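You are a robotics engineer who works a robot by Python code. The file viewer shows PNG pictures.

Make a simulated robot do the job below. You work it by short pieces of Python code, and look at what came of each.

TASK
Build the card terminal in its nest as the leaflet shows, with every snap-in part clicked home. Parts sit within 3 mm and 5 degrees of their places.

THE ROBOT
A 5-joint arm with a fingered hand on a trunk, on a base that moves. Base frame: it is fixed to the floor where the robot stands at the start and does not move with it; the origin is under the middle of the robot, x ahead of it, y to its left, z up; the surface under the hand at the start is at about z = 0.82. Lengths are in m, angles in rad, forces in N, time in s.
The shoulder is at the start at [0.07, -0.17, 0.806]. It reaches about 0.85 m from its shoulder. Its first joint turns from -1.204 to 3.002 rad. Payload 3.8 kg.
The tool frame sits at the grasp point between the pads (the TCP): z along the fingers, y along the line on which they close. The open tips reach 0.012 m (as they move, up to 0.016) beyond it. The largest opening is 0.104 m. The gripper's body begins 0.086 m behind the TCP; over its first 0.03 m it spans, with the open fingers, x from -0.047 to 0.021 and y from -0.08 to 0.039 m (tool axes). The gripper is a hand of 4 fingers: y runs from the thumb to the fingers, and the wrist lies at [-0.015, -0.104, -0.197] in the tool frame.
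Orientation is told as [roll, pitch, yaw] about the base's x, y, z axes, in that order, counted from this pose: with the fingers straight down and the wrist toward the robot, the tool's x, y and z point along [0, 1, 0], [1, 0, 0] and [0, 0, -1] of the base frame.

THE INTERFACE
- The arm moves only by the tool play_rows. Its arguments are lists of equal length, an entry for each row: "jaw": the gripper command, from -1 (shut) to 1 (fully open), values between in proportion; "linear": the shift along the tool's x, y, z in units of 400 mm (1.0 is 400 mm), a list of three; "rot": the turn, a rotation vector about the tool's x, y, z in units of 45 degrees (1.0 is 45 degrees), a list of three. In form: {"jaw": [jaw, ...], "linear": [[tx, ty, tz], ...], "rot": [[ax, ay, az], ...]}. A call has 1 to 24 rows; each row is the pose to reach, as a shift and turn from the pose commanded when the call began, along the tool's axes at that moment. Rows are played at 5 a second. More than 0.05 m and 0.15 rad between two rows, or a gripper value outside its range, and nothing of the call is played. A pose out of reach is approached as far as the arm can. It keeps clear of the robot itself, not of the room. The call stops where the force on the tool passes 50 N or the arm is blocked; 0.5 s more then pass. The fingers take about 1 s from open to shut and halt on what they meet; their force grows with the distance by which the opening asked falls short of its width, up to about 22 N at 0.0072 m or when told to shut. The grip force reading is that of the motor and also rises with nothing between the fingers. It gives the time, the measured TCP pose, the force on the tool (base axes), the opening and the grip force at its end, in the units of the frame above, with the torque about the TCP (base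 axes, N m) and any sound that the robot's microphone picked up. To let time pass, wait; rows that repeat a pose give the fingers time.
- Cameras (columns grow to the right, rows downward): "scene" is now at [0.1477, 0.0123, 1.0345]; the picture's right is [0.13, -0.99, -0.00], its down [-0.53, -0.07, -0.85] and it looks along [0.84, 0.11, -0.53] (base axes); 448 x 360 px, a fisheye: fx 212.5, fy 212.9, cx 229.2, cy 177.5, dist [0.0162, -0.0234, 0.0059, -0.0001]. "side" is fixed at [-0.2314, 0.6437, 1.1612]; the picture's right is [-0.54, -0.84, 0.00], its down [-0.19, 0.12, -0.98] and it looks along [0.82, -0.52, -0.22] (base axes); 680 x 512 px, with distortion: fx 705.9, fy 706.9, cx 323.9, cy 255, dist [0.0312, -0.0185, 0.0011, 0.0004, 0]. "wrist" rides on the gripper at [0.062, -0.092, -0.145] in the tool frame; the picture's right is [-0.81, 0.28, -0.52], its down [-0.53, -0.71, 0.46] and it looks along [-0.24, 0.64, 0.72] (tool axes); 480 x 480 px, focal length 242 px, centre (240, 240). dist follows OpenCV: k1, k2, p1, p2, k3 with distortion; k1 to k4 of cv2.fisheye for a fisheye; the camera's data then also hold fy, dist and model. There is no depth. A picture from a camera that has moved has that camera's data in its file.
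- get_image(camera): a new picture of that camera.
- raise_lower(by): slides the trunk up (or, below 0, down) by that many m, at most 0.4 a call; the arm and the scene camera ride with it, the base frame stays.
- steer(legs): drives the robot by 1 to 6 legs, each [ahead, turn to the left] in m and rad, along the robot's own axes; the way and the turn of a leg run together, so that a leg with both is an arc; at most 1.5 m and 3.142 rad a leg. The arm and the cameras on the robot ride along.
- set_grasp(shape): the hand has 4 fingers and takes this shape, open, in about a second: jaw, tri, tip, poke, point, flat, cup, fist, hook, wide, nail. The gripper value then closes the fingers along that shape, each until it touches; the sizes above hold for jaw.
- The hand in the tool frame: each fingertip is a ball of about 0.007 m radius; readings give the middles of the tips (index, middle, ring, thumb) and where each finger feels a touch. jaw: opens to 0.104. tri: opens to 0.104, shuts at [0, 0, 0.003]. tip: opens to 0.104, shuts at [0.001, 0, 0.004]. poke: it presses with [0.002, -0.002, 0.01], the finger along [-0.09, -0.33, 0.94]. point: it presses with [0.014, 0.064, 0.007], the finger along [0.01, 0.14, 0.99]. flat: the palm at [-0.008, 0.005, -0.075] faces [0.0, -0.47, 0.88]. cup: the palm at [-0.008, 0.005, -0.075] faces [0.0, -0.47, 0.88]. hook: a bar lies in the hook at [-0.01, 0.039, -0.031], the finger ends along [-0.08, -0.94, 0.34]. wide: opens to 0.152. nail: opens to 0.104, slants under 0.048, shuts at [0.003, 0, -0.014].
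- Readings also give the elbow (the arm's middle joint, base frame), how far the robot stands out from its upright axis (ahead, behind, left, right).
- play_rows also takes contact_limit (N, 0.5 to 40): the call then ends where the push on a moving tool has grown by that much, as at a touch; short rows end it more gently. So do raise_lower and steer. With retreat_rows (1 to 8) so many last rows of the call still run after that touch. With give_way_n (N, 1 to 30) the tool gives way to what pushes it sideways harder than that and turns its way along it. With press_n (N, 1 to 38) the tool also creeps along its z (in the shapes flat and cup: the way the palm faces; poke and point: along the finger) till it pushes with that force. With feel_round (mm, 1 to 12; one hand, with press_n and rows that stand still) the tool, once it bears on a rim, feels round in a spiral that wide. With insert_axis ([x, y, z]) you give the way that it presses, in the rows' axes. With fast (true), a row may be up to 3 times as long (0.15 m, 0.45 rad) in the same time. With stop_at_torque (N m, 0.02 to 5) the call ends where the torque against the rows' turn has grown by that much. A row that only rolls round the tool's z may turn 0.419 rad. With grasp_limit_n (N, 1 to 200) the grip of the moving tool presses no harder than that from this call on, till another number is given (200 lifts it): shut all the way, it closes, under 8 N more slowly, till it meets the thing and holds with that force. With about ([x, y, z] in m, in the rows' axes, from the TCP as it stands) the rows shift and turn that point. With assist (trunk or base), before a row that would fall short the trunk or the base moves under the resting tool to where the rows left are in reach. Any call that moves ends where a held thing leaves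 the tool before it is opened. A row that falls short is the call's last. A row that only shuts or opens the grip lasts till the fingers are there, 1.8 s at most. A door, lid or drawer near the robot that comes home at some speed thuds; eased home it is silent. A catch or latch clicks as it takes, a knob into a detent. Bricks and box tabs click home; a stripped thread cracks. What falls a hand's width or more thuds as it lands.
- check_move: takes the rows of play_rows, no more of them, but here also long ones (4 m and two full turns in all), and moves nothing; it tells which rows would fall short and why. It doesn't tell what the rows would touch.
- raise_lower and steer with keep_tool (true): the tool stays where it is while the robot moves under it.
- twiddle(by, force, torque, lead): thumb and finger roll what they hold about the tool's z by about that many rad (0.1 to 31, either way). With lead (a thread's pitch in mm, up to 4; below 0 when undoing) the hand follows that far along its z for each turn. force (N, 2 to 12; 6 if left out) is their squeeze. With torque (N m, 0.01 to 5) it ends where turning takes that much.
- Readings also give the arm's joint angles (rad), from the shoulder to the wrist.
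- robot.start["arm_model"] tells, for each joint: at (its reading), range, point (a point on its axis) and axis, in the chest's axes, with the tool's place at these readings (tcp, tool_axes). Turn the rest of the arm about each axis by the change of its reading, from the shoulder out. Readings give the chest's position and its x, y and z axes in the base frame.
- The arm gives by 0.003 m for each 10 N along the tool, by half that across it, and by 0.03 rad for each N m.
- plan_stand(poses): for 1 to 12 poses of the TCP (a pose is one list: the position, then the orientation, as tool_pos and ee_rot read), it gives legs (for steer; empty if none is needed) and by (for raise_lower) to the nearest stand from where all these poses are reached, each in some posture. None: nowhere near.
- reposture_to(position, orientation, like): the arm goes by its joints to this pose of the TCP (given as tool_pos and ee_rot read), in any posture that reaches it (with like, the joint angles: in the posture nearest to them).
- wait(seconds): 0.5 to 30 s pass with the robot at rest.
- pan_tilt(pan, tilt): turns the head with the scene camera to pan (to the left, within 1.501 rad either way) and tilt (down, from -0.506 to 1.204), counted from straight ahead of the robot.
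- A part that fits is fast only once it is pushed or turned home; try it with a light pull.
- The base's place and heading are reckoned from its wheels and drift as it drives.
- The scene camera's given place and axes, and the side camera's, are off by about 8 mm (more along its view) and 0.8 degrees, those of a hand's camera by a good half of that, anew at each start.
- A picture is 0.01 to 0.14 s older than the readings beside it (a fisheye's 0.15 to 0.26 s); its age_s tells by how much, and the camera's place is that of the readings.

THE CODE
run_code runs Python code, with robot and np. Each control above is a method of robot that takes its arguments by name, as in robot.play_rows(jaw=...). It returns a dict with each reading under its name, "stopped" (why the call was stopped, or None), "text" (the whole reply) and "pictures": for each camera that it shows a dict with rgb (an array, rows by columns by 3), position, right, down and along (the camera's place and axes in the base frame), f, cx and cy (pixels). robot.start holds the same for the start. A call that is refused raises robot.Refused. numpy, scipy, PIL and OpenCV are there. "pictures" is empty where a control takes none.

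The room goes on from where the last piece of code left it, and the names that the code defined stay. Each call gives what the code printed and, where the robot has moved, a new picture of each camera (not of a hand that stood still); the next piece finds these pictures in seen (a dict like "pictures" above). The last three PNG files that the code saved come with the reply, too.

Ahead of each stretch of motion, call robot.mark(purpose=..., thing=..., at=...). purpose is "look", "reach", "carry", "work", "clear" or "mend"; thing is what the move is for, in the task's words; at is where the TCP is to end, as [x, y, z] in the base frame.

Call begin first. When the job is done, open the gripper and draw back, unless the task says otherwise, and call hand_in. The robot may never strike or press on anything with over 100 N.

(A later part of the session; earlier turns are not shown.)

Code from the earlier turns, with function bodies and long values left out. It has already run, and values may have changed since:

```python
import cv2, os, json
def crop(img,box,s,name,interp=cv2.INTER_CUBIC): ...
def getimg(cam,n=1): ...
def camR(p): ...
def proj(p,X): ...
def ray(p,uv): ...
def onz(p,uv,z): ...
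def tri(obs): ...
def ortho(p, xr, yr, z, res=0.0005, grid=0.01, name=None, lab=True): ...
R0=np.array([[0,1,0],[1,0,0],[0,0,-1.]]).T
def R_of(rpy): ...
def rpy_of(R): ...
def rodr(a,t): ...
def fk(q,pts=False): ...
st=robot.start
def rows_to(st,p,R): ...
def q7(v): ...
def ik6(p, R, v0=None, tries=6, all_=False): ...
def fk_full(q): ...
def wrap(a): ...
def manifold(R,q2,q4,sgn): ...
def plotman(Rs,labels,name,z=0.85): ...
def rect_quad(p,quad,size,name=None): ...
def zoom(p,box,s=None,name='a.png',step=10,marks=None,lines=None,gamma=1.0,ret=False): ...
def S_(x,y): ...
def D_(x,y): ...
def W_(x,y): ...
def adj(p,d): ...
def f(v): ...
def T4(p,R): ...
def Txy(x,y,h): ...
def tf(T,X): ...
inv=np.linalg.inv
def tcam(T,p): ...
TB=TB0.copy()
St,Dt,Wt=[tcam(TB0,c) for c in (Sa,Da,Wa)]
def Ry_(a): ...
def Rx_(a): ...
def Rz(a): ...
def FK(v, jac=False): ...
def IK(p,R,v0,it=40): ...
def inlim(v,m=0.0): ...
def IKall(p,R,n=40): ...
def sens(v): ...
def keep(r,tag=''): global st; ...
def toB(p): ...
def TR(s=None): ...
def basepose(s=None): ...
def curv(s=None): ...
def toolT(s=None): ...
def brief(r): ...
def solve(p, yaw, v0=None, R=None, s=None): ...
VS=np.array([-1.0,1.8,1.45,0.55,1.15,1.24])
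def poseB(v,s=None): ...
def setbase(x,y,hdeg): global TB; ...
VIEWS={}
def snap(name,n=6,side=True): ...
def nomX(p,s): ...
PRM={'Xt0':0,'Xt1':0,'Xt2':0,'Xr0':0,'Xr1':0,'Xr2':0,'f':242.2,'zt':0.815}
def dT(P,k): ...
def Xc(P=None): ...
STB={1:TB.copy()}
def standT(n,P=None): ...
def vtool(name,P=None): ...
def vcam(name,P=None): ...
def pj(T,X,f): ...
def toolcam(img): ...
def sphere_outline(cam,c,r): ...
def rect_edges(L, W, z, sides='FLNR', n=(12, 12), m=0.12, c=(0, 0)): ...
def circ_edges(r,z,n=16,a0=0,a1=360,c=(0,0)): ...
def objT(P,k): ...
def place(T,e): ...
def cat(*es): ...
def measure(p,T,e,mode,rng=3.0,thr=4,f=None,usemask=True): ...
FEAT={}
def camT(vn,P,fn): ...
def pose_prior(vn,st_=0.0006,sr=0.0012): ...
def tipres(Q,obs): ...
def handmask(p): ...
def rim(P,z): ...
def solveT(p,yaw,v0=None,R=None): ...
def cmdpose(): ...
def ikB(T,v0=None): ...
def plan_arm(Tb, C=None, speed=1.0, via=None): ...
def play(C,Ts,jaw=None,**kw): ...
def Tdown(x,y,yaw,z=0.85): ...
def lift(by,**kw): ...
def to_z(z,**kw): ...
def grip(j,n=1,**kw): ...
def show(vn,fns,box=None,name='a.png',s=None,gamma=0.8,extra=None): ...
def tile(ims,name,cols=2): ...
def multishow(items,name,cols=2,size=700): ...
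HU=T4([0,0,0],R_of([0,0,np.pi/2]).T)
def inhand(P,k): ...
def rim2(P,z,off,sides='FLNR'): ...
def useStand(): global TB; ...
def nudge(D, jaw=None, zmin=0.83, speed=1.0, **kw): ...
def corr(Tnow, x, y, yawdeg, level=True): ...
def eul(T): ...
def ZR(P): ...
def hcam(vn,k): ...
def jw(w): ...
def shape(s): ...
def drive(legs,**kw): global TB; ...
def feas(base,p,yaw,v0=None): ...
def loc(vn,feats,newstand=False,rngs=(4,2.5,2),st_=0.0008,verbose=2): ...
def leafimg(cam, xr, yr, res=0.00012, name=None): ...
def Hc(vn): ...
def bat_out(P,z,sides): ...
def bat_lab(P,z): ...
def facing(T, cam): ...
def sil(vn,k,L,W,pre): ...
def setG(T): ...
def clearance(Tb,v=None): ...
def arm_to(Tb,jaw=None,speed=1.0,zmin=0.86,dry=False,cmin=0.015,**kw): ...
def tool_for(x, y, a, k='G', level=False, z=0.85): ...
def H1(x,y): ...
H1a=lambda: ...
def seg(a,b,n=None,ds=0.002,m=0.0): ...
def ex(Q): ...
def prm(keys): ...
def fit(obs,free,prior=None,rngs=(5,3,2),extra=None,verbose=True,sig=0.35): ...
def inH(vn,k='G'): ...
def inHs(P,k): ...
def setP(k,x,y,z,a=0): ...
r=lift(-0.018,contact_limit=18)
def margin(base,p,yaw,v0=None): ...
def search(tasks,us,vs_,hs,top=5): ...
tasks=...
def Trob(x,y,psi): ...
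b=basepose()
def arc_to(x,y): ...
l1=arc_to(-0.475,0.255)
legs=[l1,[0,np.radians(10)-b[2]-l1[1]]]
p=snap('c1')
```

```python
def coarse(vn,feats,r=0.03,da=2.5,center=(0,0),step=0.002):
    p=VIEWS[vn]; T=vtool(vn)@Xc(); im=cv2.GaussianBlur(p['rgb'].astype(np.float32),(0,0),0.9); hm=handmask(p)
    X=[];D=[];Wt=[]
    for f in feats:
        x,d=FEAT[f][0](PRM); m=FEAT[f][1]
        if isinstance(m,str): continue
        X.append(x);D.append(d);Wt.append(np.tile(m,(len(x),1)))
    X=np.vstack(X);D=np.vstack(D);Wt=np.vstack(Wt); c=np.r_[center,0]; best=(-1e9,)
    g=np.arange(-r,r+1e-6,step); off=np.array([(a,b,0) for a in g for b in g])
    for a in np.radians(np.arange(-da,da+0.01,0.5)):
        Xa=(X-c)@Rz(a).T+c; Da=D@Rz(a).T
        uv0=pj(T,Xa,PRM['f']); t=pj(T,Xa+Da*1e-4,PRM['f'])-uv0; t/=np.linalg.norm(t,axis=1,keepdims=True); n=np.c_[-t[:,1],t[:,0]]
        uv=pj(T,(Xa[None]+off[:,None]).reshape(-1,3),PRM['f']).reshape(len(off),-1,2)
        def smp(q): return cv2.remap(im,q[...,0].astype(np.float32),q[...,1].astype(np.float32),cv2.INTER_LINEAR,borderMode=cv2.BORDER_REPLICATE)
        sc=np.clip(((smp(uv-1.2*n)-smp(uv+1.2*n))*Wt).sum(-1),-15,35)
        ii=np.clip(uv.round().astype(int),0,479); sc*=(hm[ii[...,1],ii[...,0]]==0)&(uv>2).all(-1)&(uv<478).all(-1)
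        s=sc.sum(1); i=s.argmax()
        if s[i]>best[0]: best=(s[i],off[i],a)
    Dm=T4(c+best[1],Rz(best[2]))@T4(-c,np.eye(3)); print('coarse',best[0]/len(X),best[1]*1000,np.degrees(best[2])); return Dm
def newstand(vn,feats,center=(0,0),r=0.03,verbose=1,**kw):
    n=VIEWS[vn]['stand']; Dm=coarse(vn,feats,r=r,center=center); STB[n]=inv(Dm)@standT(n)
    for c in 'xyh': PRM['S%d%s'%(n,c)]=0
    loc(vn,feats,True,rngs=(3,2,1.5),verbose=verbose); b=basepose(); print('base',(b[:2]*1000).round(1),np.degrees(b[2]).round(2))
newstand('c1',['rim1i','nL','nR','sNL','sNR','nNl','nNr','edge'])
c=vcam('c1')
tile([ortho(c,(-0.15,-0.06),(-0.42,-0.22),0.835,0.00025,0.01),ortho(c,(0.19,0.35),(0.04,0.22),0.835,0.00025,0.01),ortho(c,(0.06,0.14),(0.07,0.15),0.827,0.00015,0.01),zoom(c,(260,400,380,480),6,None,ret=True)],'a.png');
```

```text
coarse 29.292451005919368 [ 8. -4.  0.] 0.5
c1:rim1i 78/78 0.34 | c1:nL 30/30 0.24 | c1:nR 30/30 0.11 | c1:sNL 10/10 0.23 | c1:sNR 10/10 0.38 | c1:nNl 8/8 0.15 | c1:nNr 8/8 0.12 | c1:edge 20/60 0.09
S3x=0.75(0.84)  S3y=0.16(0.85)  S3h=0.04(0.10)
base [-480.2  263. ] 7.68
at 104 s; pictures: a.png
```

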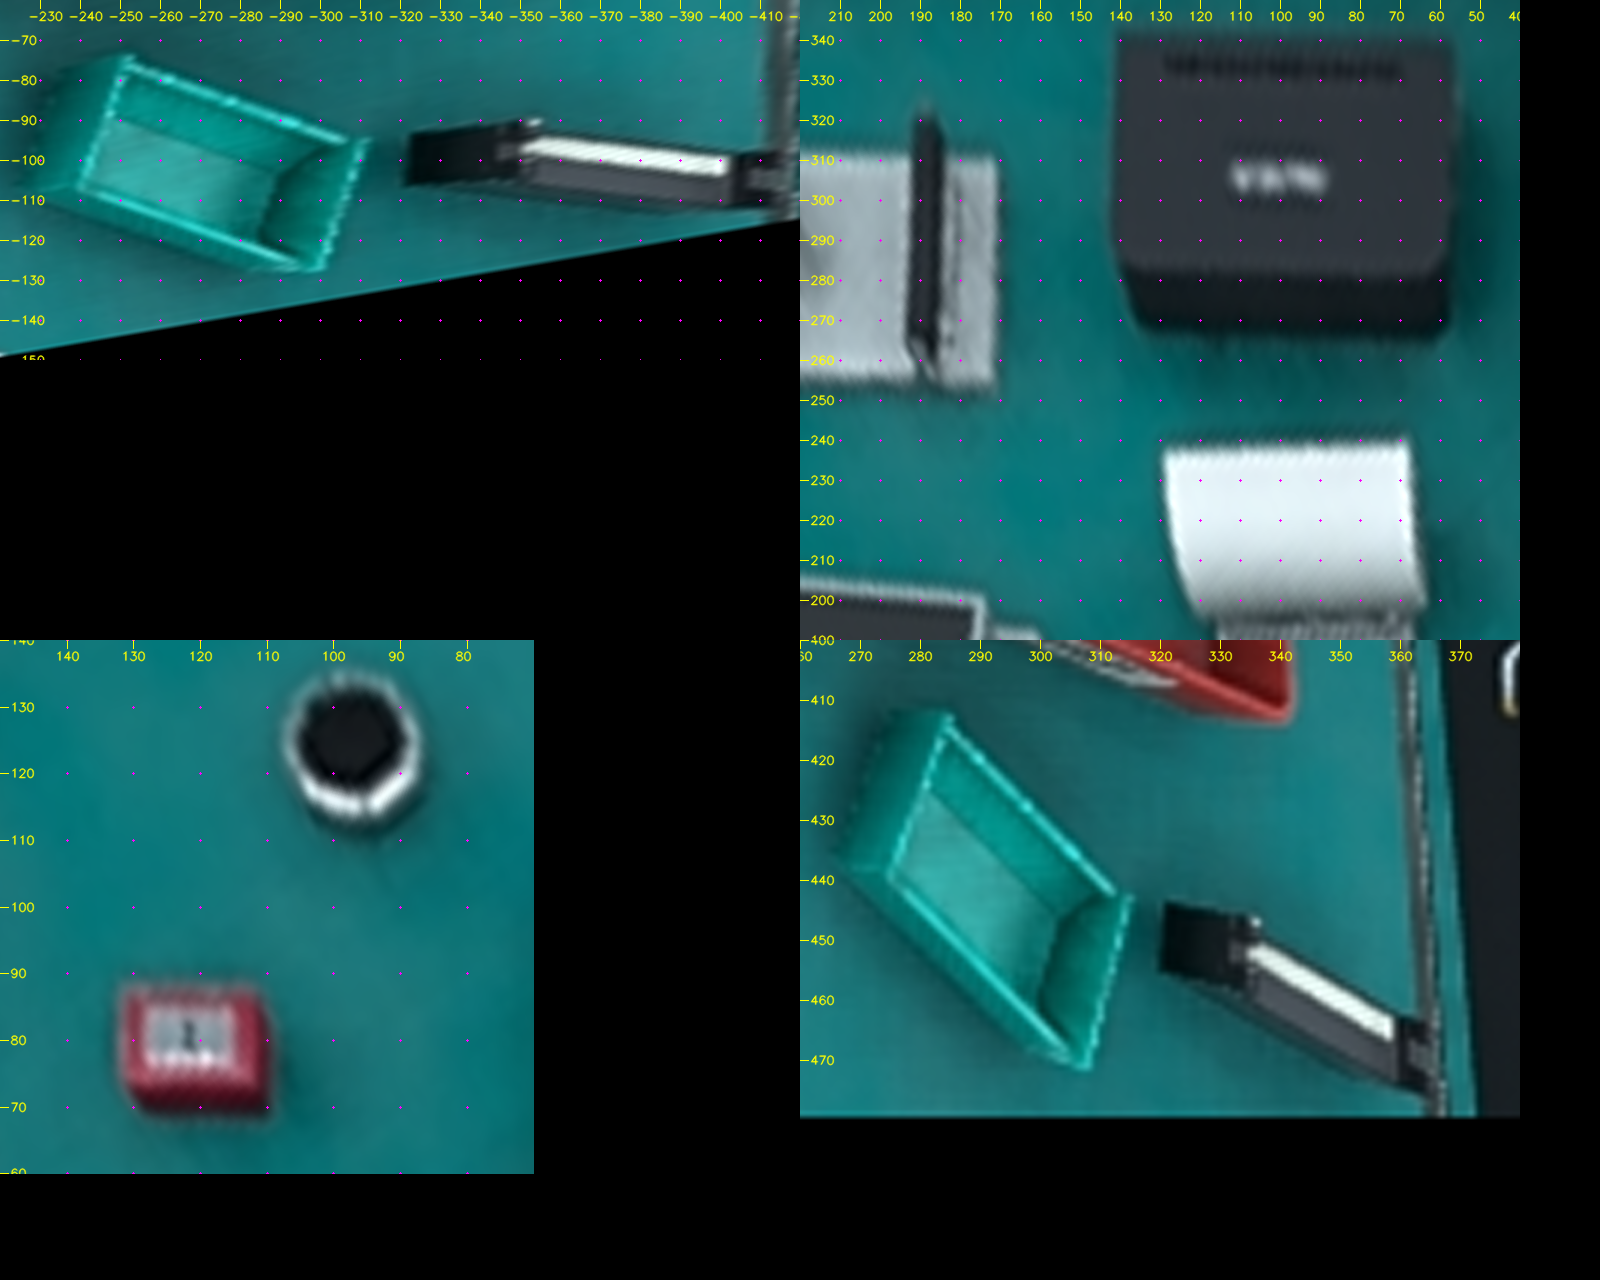

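```python
arm_to(Tdown(0.138,-0.303,0),jaw=jw(0.046))
to_z(0.935)
p=snap('c2',n=12); c=vcam('c2')
leafimg(c,(0.17,0.425),(0.17,0.275),0.00016,'a.png')
leafimg(c,(0.0,0.425),(0.0,0.19),0.00026,'b.png');
```

```text
rows 12 z min 1.0078 end 1.1916 v [-0.98  2.12  0.8   0.67  2.23  1.4 ] clear 0.144 leaflet
t 107.0 stop None | tcp [ 139.7 -302.8 1190.8] rpy [0.17 0.23 0.11] | F [-0.6, 0.7, 0.6] M [0.01, 0.0, -0.04] | w 0.0473 gf 0.0 | base [-480.2  263.1] 7.68 chest 1.4008
   >> joints allow a turn about the tool's z of: [0.0, 0.0]
t 110.3 stop None | tcp [ 140.4 -303.4  936.3] rpy [ 0.06  0.17 -0.06] | F [-0.5, 1.2, 0.0] M [0.02, 0.01, 0.02] | w 0.0473 gf 0.1 | base [-480.2  263. ] 7.68 chest 1.1481
at 110 s; pictures: scene, wrist, side, a.png, b.png
```

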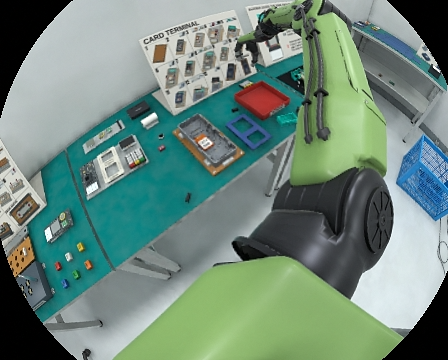

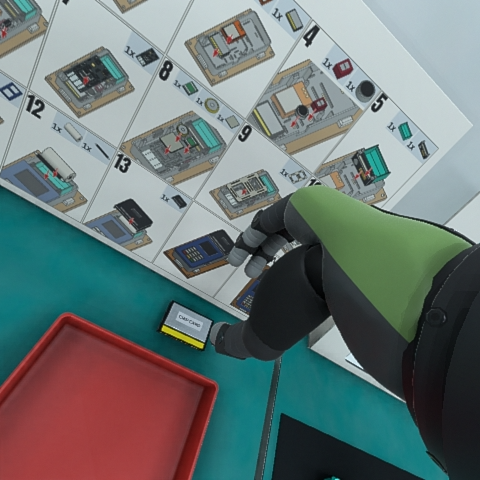

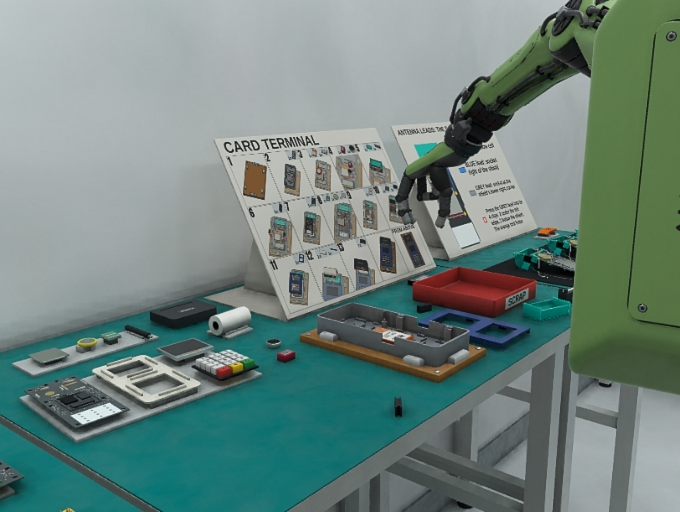

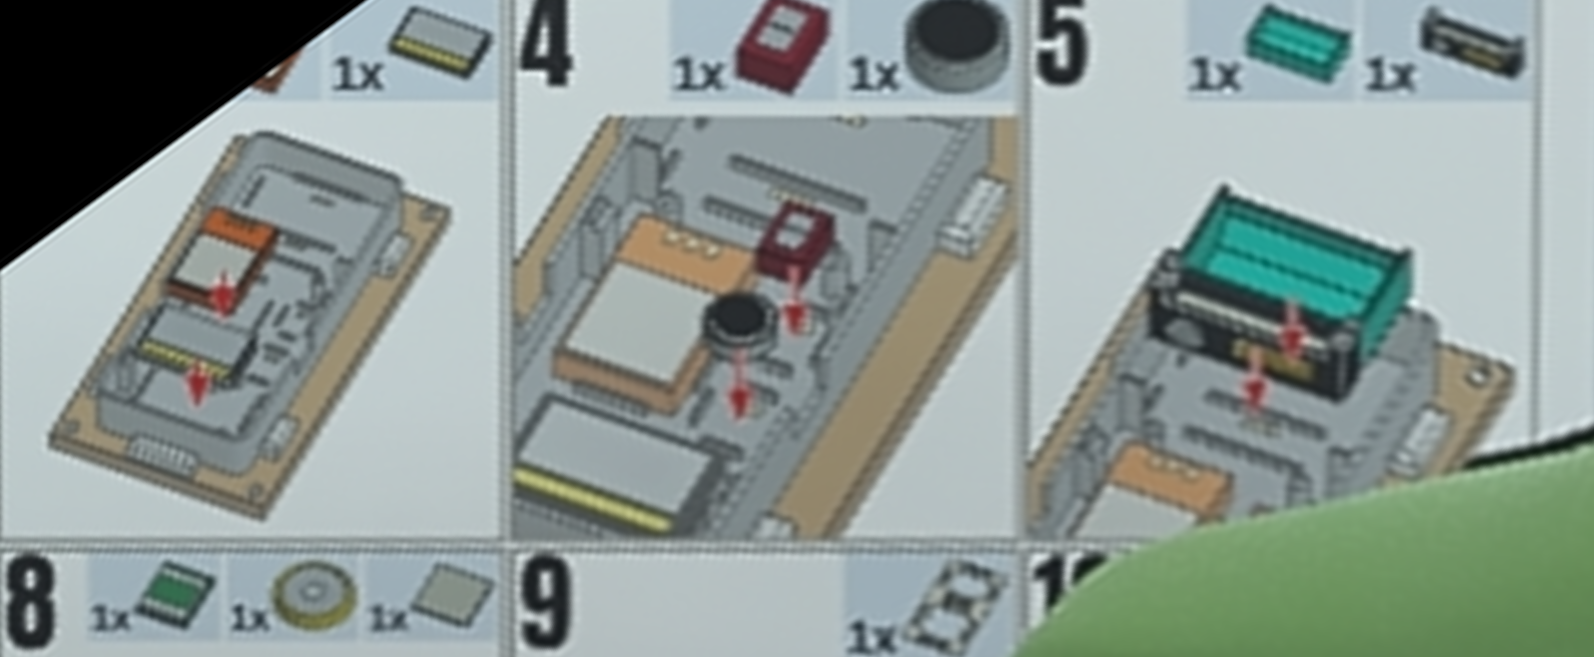

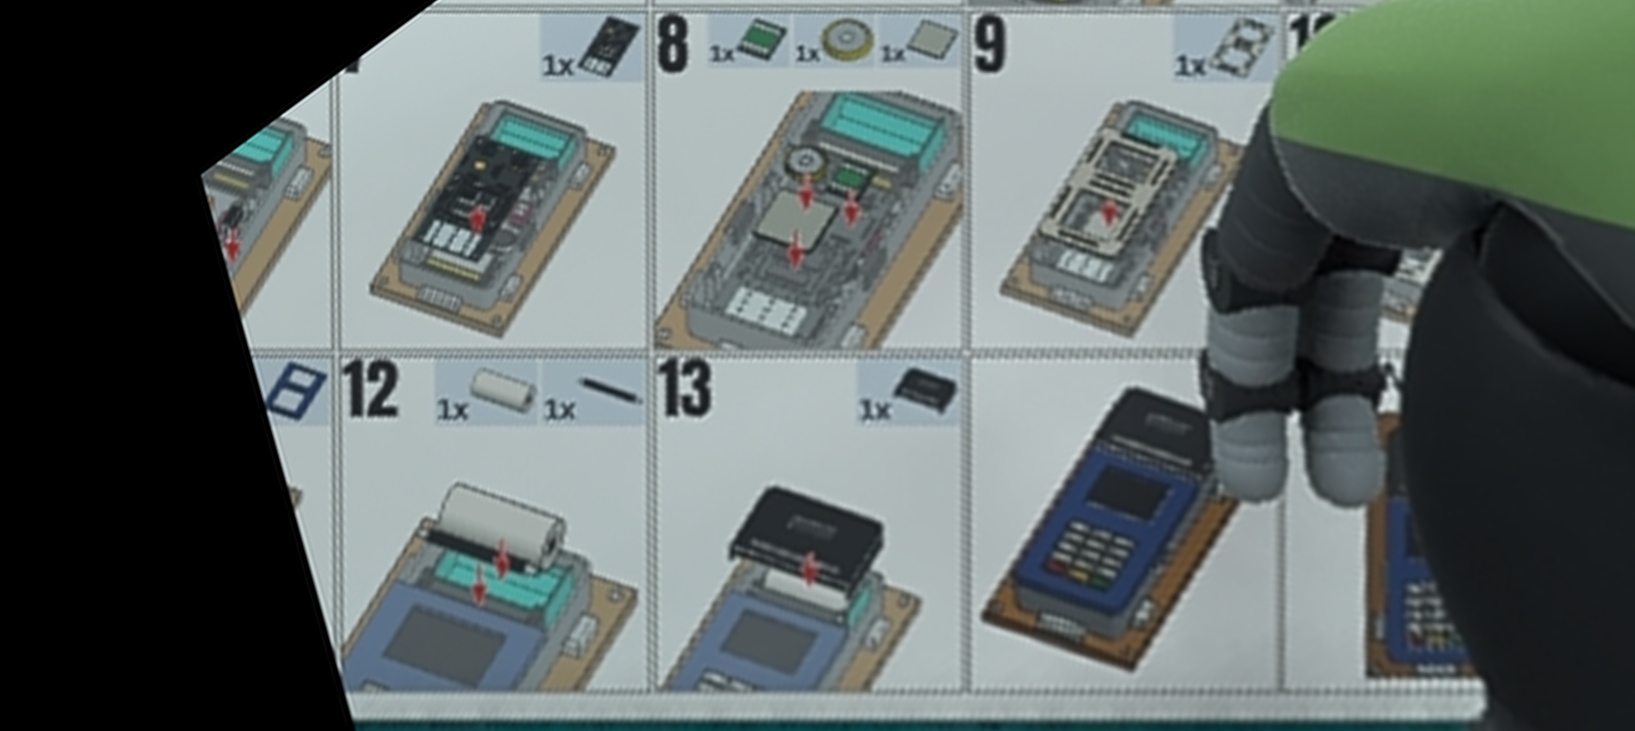

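```python
tile([ortho(c,(0.095,0.185),(-0.35,-0.255),0.8275,0.00012,0.01),zoom(c,(145,285,225,365),9,None,ret=True,gamma=0.7)],'a.png')
```

```text
at 110 s; pictures: a.png
```

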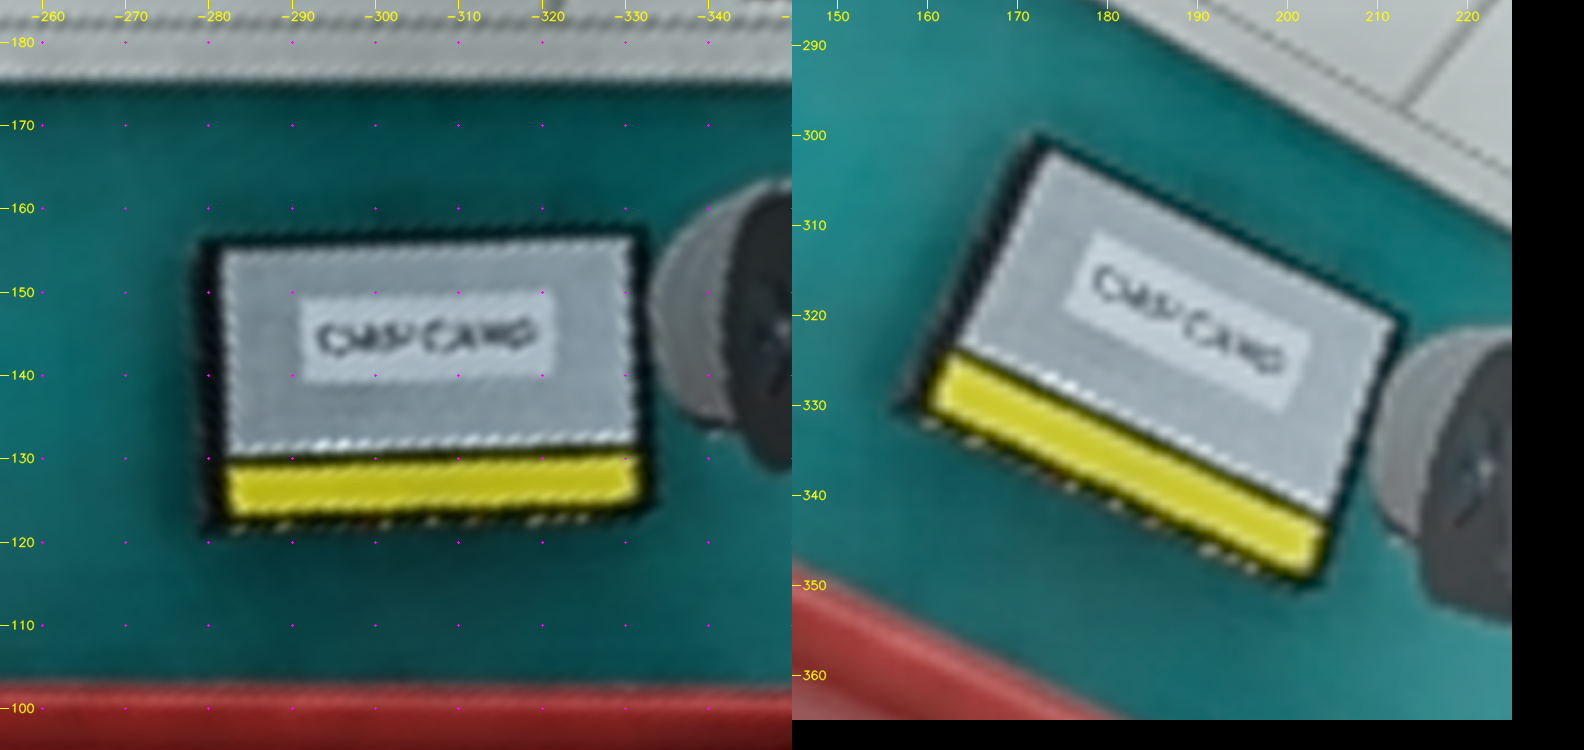

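```python
ims=[]
for v in ['h1','b2','b9','c2','b5','b10']:
    ims.append(zoom(VIEWS[v],(190,200,310,400),3.6,None,ret=True,gamma=0.55)); print(v,VIEWS[v]['st']['gripper_width'],VIEWS[v]['st']['fingertips'][3],VIEWS[v]['st']['fingertips'][0])
tile(ims,'a.png',3)
zoom(VIEWS['c2']['side'],(385,130,475,240),10,'b.png',gamma=0.7)
```

```text
h1 0.1039 [0.0002, -0.0602, 0.0021] [0.0059, 0.0578, 0.003]
b2 0.0731 [-0.0001, -0.0423, 0.0029] [0.0085, 0.0425, 0.0042]
b9 0.0611 [-0.0003, -0.0387, 0.0029] [0.009, 0.0398, 0.004]
c2 0.0473 [-0.0001, -0.031, 0.0028] [0.0097, 0.0307, 0.0044]
b5 0.0498 [0.0006, -0.0345, 0.0032] [0.0096, 0.0307, 0.0047]
b10 0.0072 [0.0015, -0.0097, 0.0036] [0.0088, 0.01, 0.0042]
at 110 s; pictures: a.png, b.png
```

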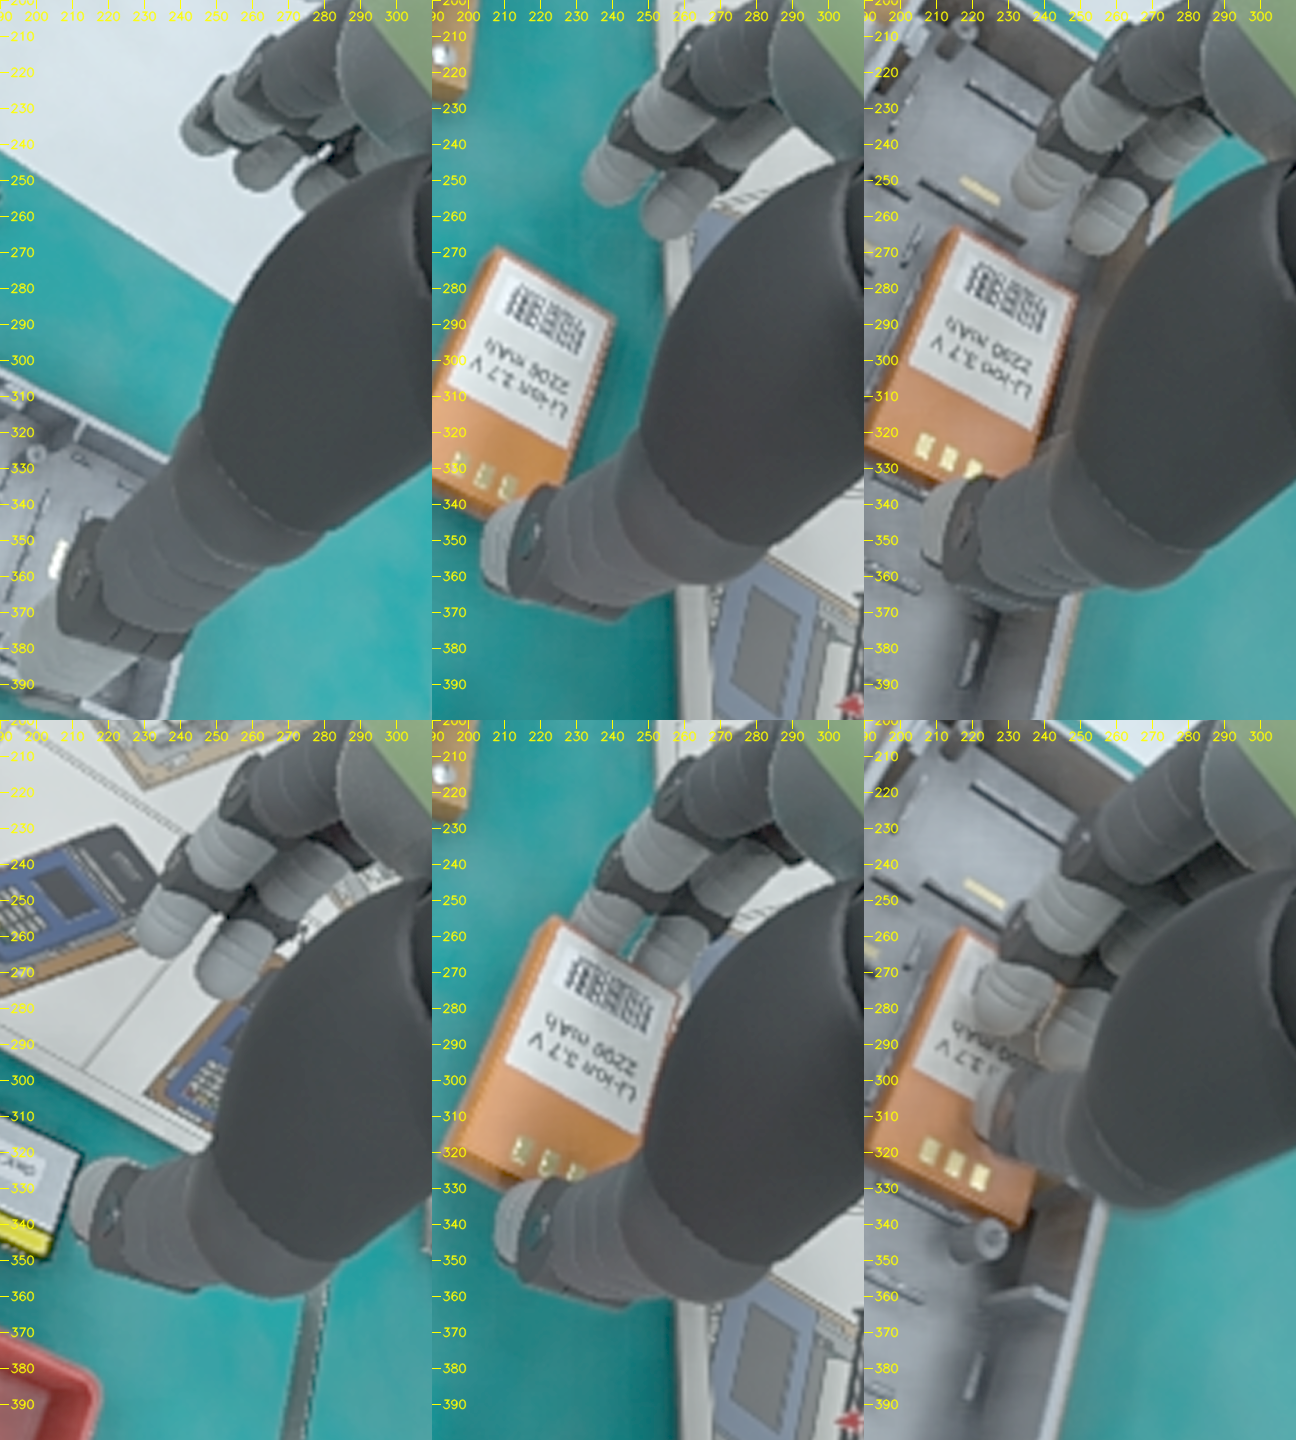

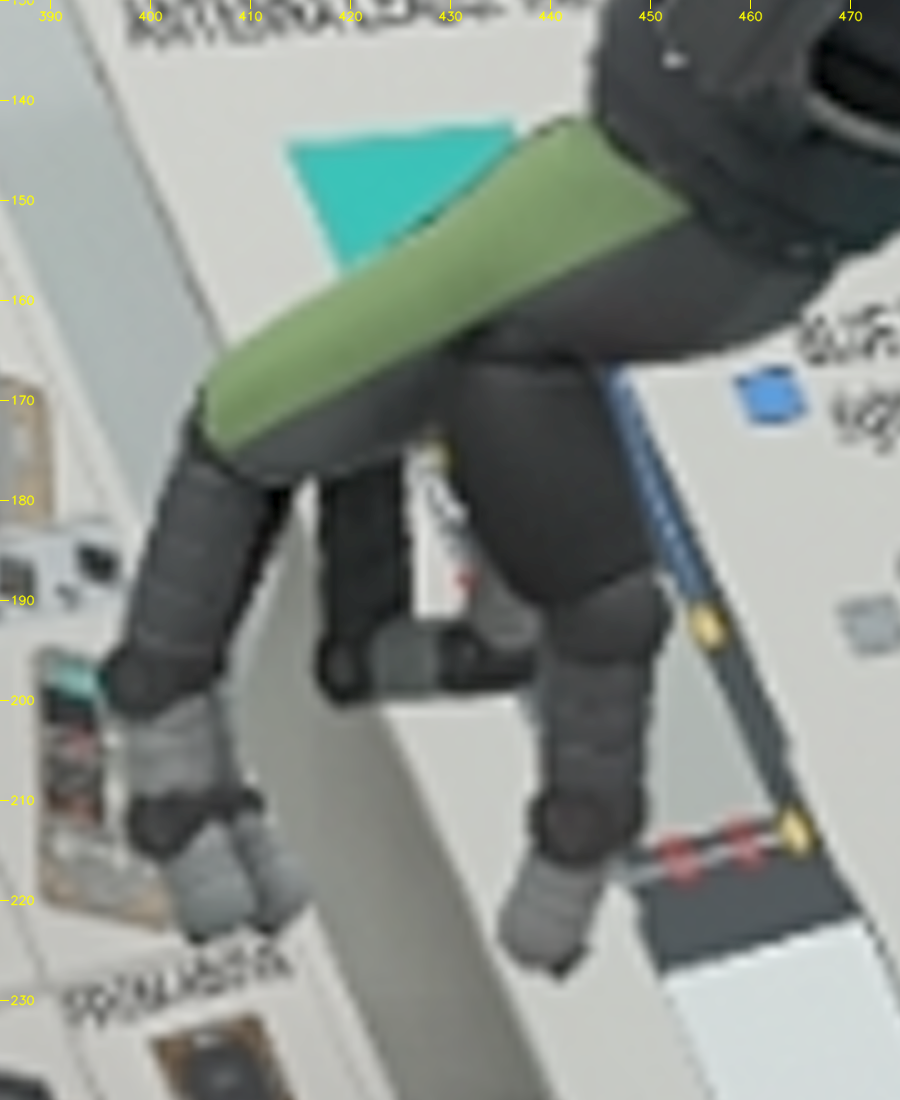

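```python
tc=toolcam(None)
for v,uv in [('h1',(213,359)),('b2',(218,348)),('b9',(219.5,343)),('c2',(222,337)),('b5',(219,338.5)),('b10',(229.5,306.5))]:
    d=ray(tc,uv)[0]; th=np.array(VIEWS[v]['st']['fingertips'][3])
    print(v,th*1000,[((tc['position']+d*(x-tc['position'][0])/d[0]-th)[1:]*1000).round(1) for x in (0.007,0.009)])
for v,uv in [('h1',(250,227.5)),('b2',(240.5,236)),('b9',(241,237.5)),('c2',(237,243)),('b5',(239,242.5)),('b10',(230.5,261))]:
    d=ray(tc,uv)[0]; th=np.array(VIEWS[v]['st']['fingertips'][0])
    print(v,'DIP',th*1000,[((tc['position']+d*(th[0]+x-tc['position'][0])/d[0]-th)[1:]*1000).round(1) for x in (0.007,0.009)])
PRM.update({'Tx':0.100,'Ta':0.0,'Tz':0.847,'Lx':0.178,'La':0,'Lz':0.821})
FEAT['trayF']=(lambda P:seg((P['Tx']+0.06*P['Ta'],-0.34,P['Tz']),(P['Tx']-0.06*P['Ta'],-0.22,P['Tz']),30),(0.8,-0.2,-0.2),20)
FEAT['leafB']=(lambda P:seg((P['Lx']-0.2*P['La'],0.0,P['Lz']),(P['Lx']+0.2*P['La'],-0.39,P['Lz']),50),(0.6,0.2,0.2),20)
fit([(v,'leafB') for v in ['c2','w0','b1','b2','b3','c1']],['Lx','La','Lz'],rngs=(5,3,2))
fit([(v,'trayF') for v in ['c2','w0','w1']],['Tx','Ta'],rngs=(4,2))
multishow([('c2',['trayF','leafB'],(20,180,300,460)),('b3',['trayF','leafB'],(60,240,300,480))],'a.png')
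print(onz(Dt,[(413,283.5),(413,300)],0.815)); 
for a,b in [((413,283.5),(413,300)),((494.5,300.5),(494.5,316.5)),((535.5,280.5),(535.5,296))]:
    X=onz(Dt,[b],0.815)[0]; zs=np.linspace(0,0.04,81); e=[abs(proj(Dt,X+[0,0,z])[1]-a[1]) for z in zs]; print(X,zs[np.argmin(e)])
```

```text
h1 [  0.2 -60.2   2.1] [array([  8.2, -15.1]), array([  6.9, -19.9])]
b2 [ -0.1 -42.3   2.9] [array([ -3.8, -17.8]), array([ -5.3, -22.6])]
b9 [ -0.3 -38.7   2.9] [array([ -4.4, -17.6]), array([ -6. , -22.3])]
c2 [ -0.1 -31.    2.8] [array([ -8.7, -18.3]), array([-10.4, -23. ])]
b5 [  0.6 -34.5   3.2] [array([ -5.5, -15. ]), array([ -7.2, -19.8])]
b10 [ 1.5 -9.7  3.6] [array([ -8.6, -15. ]), array([-11. , -19.9])]
h1 DIP [ 5.9 57.8  3. ] [array([ -5.2, -16.1]), array([-10.8, -21.4])]
b2 DIP [ 8.5 42.5  4.2] [array([ 3. , -9.8]), array([ -2.6, -15.7])]
b9 DIP [ 9.  39.8  4. ] [array([  0.8, -13.6]), array([ -4.5, -19.4])]
c2 DIP [ 9.7 30.7  4.4] [array([  4.7, -11.6]), array([ -0.5, -17.6])]
b5 DIP [ 9.6 30.7  4.7] [array([  2.9, -15.8]), array([ -2.3, -21.7])]
b10 DIP [ 8.8 10.   4.2] [array([ 7.9, -9.8]), array([  3.5, -15.8])]
c2:leafB 33/50 0.62 | w0:leafB 42/50 0.33 | b1:leafB 28/50 0.33 | b2:leafB 13/50 0.17 | b3:leafB 11/50 0.15 | c1:leafB 14/50 0.15
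Lx=177.29(0.31)  La=-0.17(0.05)  Lz=825.20(0.47)
c2:trayF 30/30 0.13 | w0:trayF 12/30 1.28 | w1:trayF 30/30 0.98
Tx=99.24(0.09)  Ta=-0.42(0.14)
[[ 0.1514 -0.2886  0.815 ]
 [ 0.0959 -0.2037  0.815 ]]
[ 0.0959 -0.2037  0.815 ] 0.028
[-0.046  -0.2128  0.815 ] 0.025500000000000002
[-0.0472 -0.3581  0.815 ] 0.027
at 110 s; pictures: a.png
```

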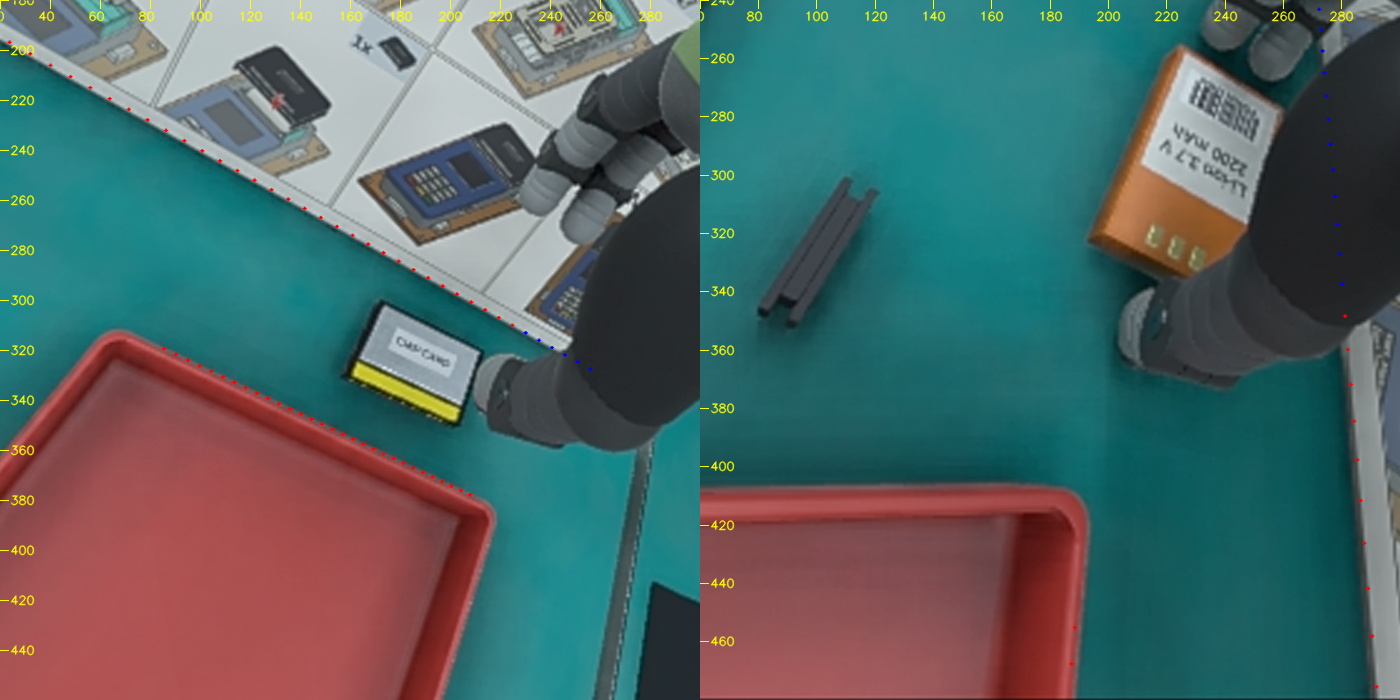

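```python
PRM.update({'Cx':0.1395,'Cy':-0.3067,'Ca':np.radians(2),'CH':0.008,'CtL':0.0325,'CtW':0.0495})
def card_top(P,z,sides='FLNR'): return rect_edges(P['CtL'],P['CtW'],z,sides,(12,16),0.06)
WH=(0.5,0.4,0.1)
FEAT['Ctop']=(lambda P:place(objT(P,'C'),card_top(P,P['zt']+P['CH'])),WH,25)
fit([('c2','Ctop')],['Cx','Cy','Ca','CtL','CtW'],rngs=(2,1.5))
Tg=Tdown(PRM['Cx']+0.0015,PRM['Cy'],np.degrees(PRM['Ca']))
nudge(corr(vtool('c2')@inv(HU.copy())@np.eye(4) if False else vtool('c2')@T4([0,0,0],R0.T),Tg[0,3],Tg[1,3],np.degrees(PRM['Ca'])),jaw=jw(0.039))
to_z(0.862)
p=snap('c3',n=12); print(st['fingertips'])
vp=pose_prior('c3',0.0007,0.0012)
fit([('c2','Ctop'),('c3','Ctop'),('c2','trayF'),('c3','trayF')],['Cx','Cy','Ca','CtL','CtW','CH','Tx','Ta','Tz']+list(vp),{**vp,'CH':(0.008,0.001),'Tz':(0.8465,0.001)},rngs=(3,2,1.5),verbose=2); print(eul(vtool('c3')))
show('c3',['Ctop','trayF'],(120,200,320,400),'a.png'); leafimg(vcam('c3'),(0.2,0.425),(0.0,0.19),0.00016,'b.png');
```

```text
c2:Ctop 56/56 0.06
Cx=139.92(0.11)  Cy=-306.40(0.13)  Ca=1.94(0.41)  CtL=31.54(0.22)  CtW=48.86(0.27)
nudge mm [ 1.0403 -3.0849 29.0967]
t 111.2 stop None | tcp [ 142.7 -306.6  966.7] rpy [0.06 0.   2.41] | F [1.0, -0.4, -0.1] M [0.0, 0.01, -0.01] | w 0.0383 gf 0.0 | base [-480.2  263. ] 7.68 chest 1.1416
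   >> joints allow a turn about the tool's z of: [0.0, 0.0]
t 112.9 stop None | tcp [ 141.3 -307.   860.7] rpy [ 0.06 -0.11  2.12] | F [-0.2, -0.2, 0.0] M [0.03, 0.01, -0.01] | w 0.0388 gf 0.0 | base [-480.2  263. ] 7.68 chest 1.0416
[[0.0085, 0.0274, 0.005], [-0.009, 0.0257, 0.0043], [-0.0251, -0.0071, -0.0565], [0.0002, -0.0272, 0.0026]]
c2:Ctop 56/56 0.07 | c3:Ctop 35/56 0.10 | c2:trayF 30/30 0.07 | c3:trayF 30/30 0.07
Cx=139.91(0.33)  Cy=-306.38(0.26)  Ca=1.97(0.32)  CtL=31.62(0.20)  CtW=48.85(0.31)  CH=8.06(0.87)  Tx=99.29(0.21)  Ta=-0.37(0.09)  Tz=846.29(0.93)  c3.t0=1.14(0.23)  c3.t1=-0.02(0.24)  c3.t2=0.21(0.57)  c3.r0=0.00(0.07)  c3.r1=0.00(0.07)  c3.r2=-0.01(0.06)
[ 142.42 -307.05  860.91] mm [179.89  -0.06  92.11] deg
at 113 s; pictures: scene, wrist, side, a.png, b.png
```

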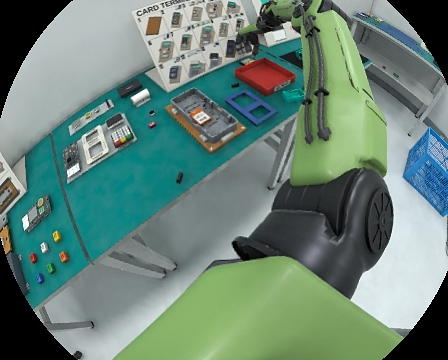

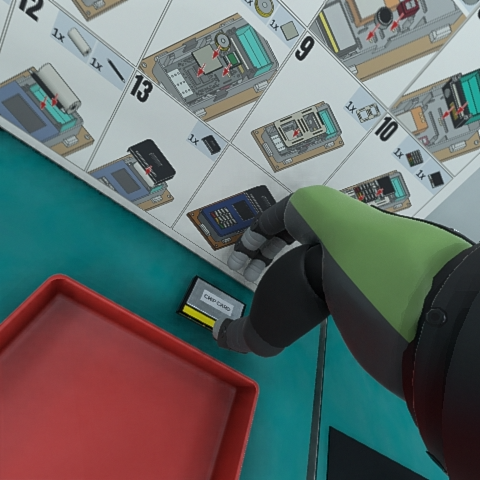

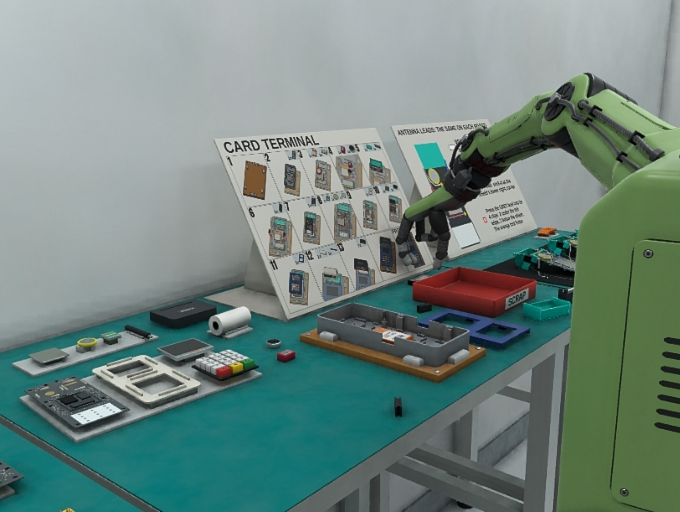

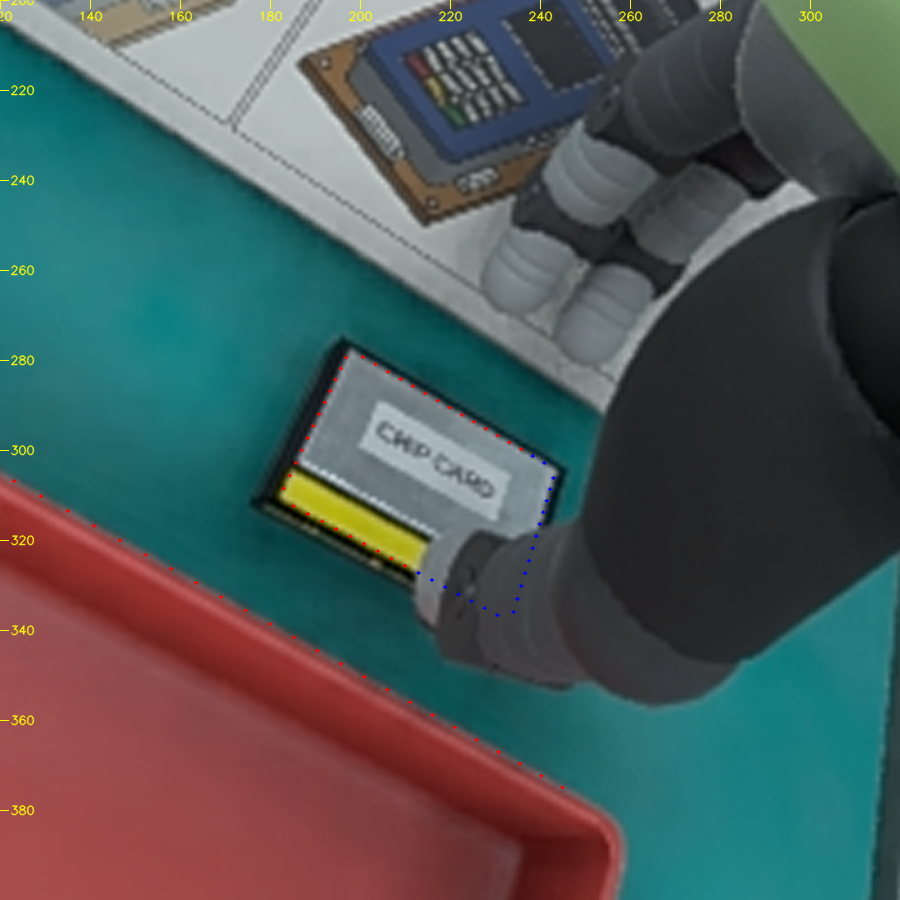

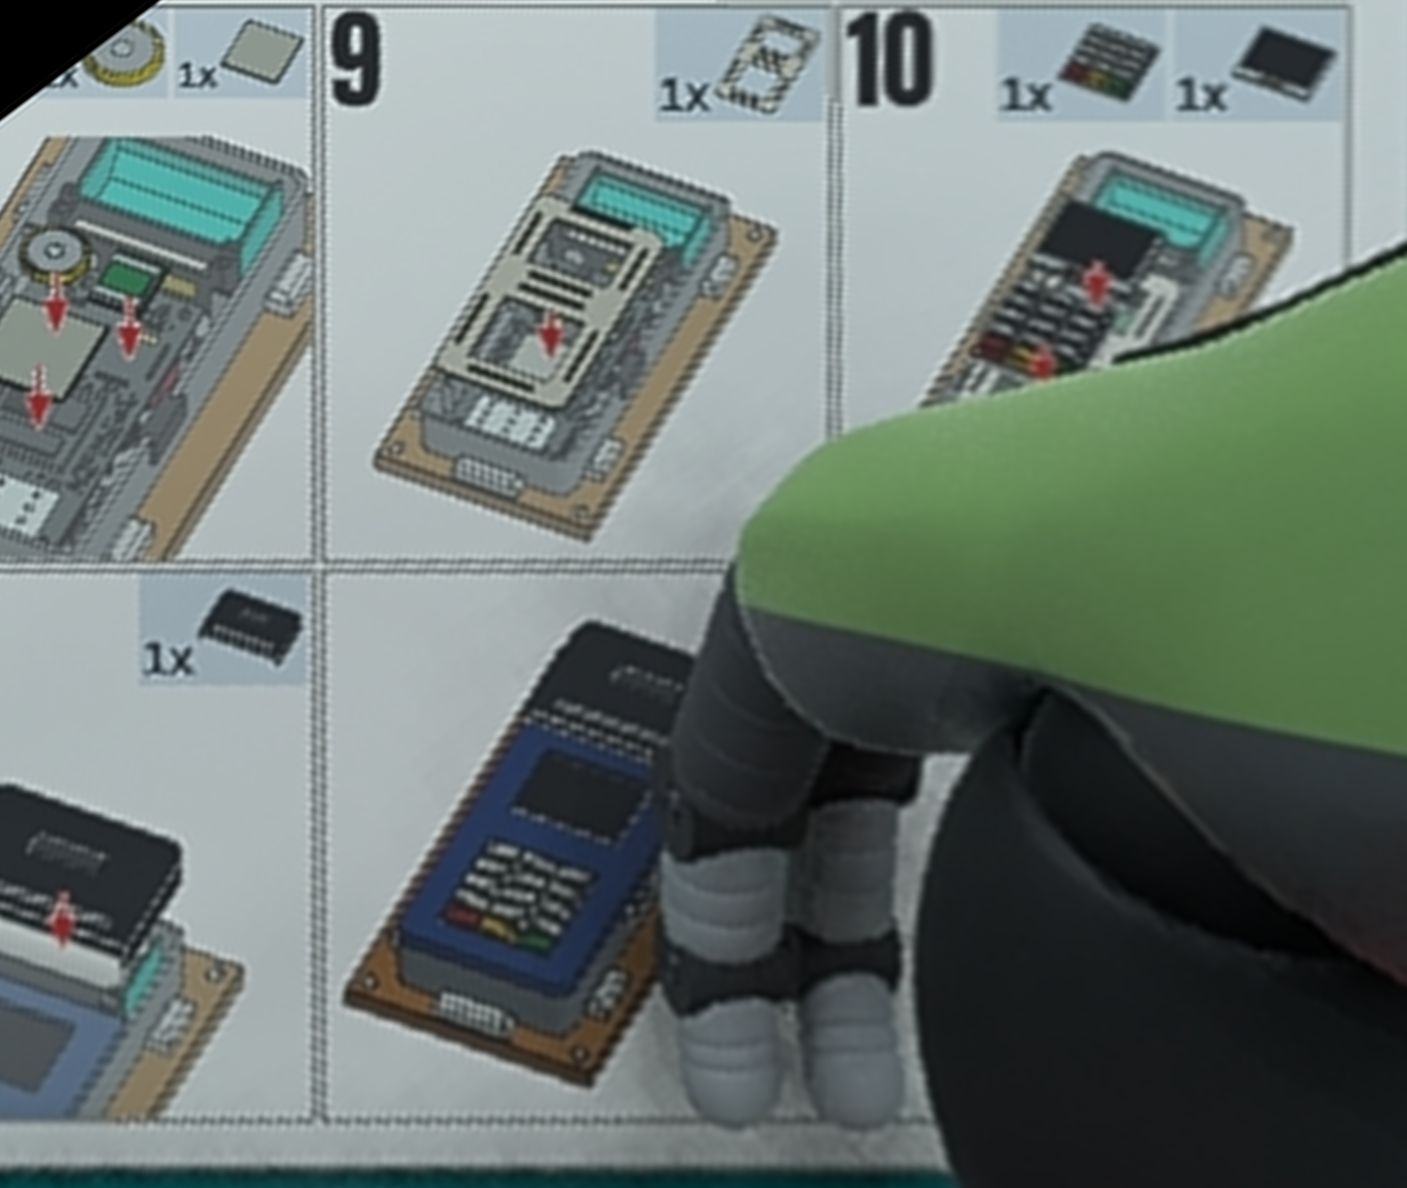

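```python
r=lift(-0.0285,contact_limit=3); print(r['fingertips'])
p=snap('c4')
vp=pose_prior('c4',0.001,0.0012)
fit([('c4','Ctop'),('c4','trayF')],list(vp),vp,rngs=(3,2,1.5),verbose=2); print(eul(vtool('c4')))
tile([show('c4',['Ctop','trayF'],(160,220,320,380),None,5),zoom(p['side'],(380,220,470,300),9,None,ret=True)],'a.png')
```

```text
t 115.0 stop the force on the tool changed by as much as was asked; the commanded pose is now the measured one | tcp [ 141.3 -307.7  841.1] rpy [ 0.06 -0.23  2.12] | F [-1.8, -1.1, 1.5] M [-0.01, -0.06, -0.03] | w 0.039 gf 0.0 | base [-480.2  263.1] 7.68 chest 1.0204
   >> touch: [-, [-0.0093, 0.0475, -0.0025], -, -]
   >> stopped: the force on the tool changed by as much as was asked; the commanded pose is now the measured one
[[0.0085, 0.0274, 0.005], [-0.009, 0.0257, 0.0043], [-0.0251, -0.0071, -0.0565], [0.0002, -0.0272, 0.0026]]
c4:Ctop 32/56 0.12 | c4:trayF 30/30 0.17
c4.t0=0.75(0.21)  c4.t1=-0.03(0.17)  c4.t2=0.30(0.49)  c4.r0=-0.00(0.07)  c4.r1=-0.00(0.07)  c4.r2=0.00(0.06)
[ 142.03 -307.69  841.4 ] mm [179.77  -0.06  92.12] deg
at 115 s; pictures: scene, wrist, side, a.png
```

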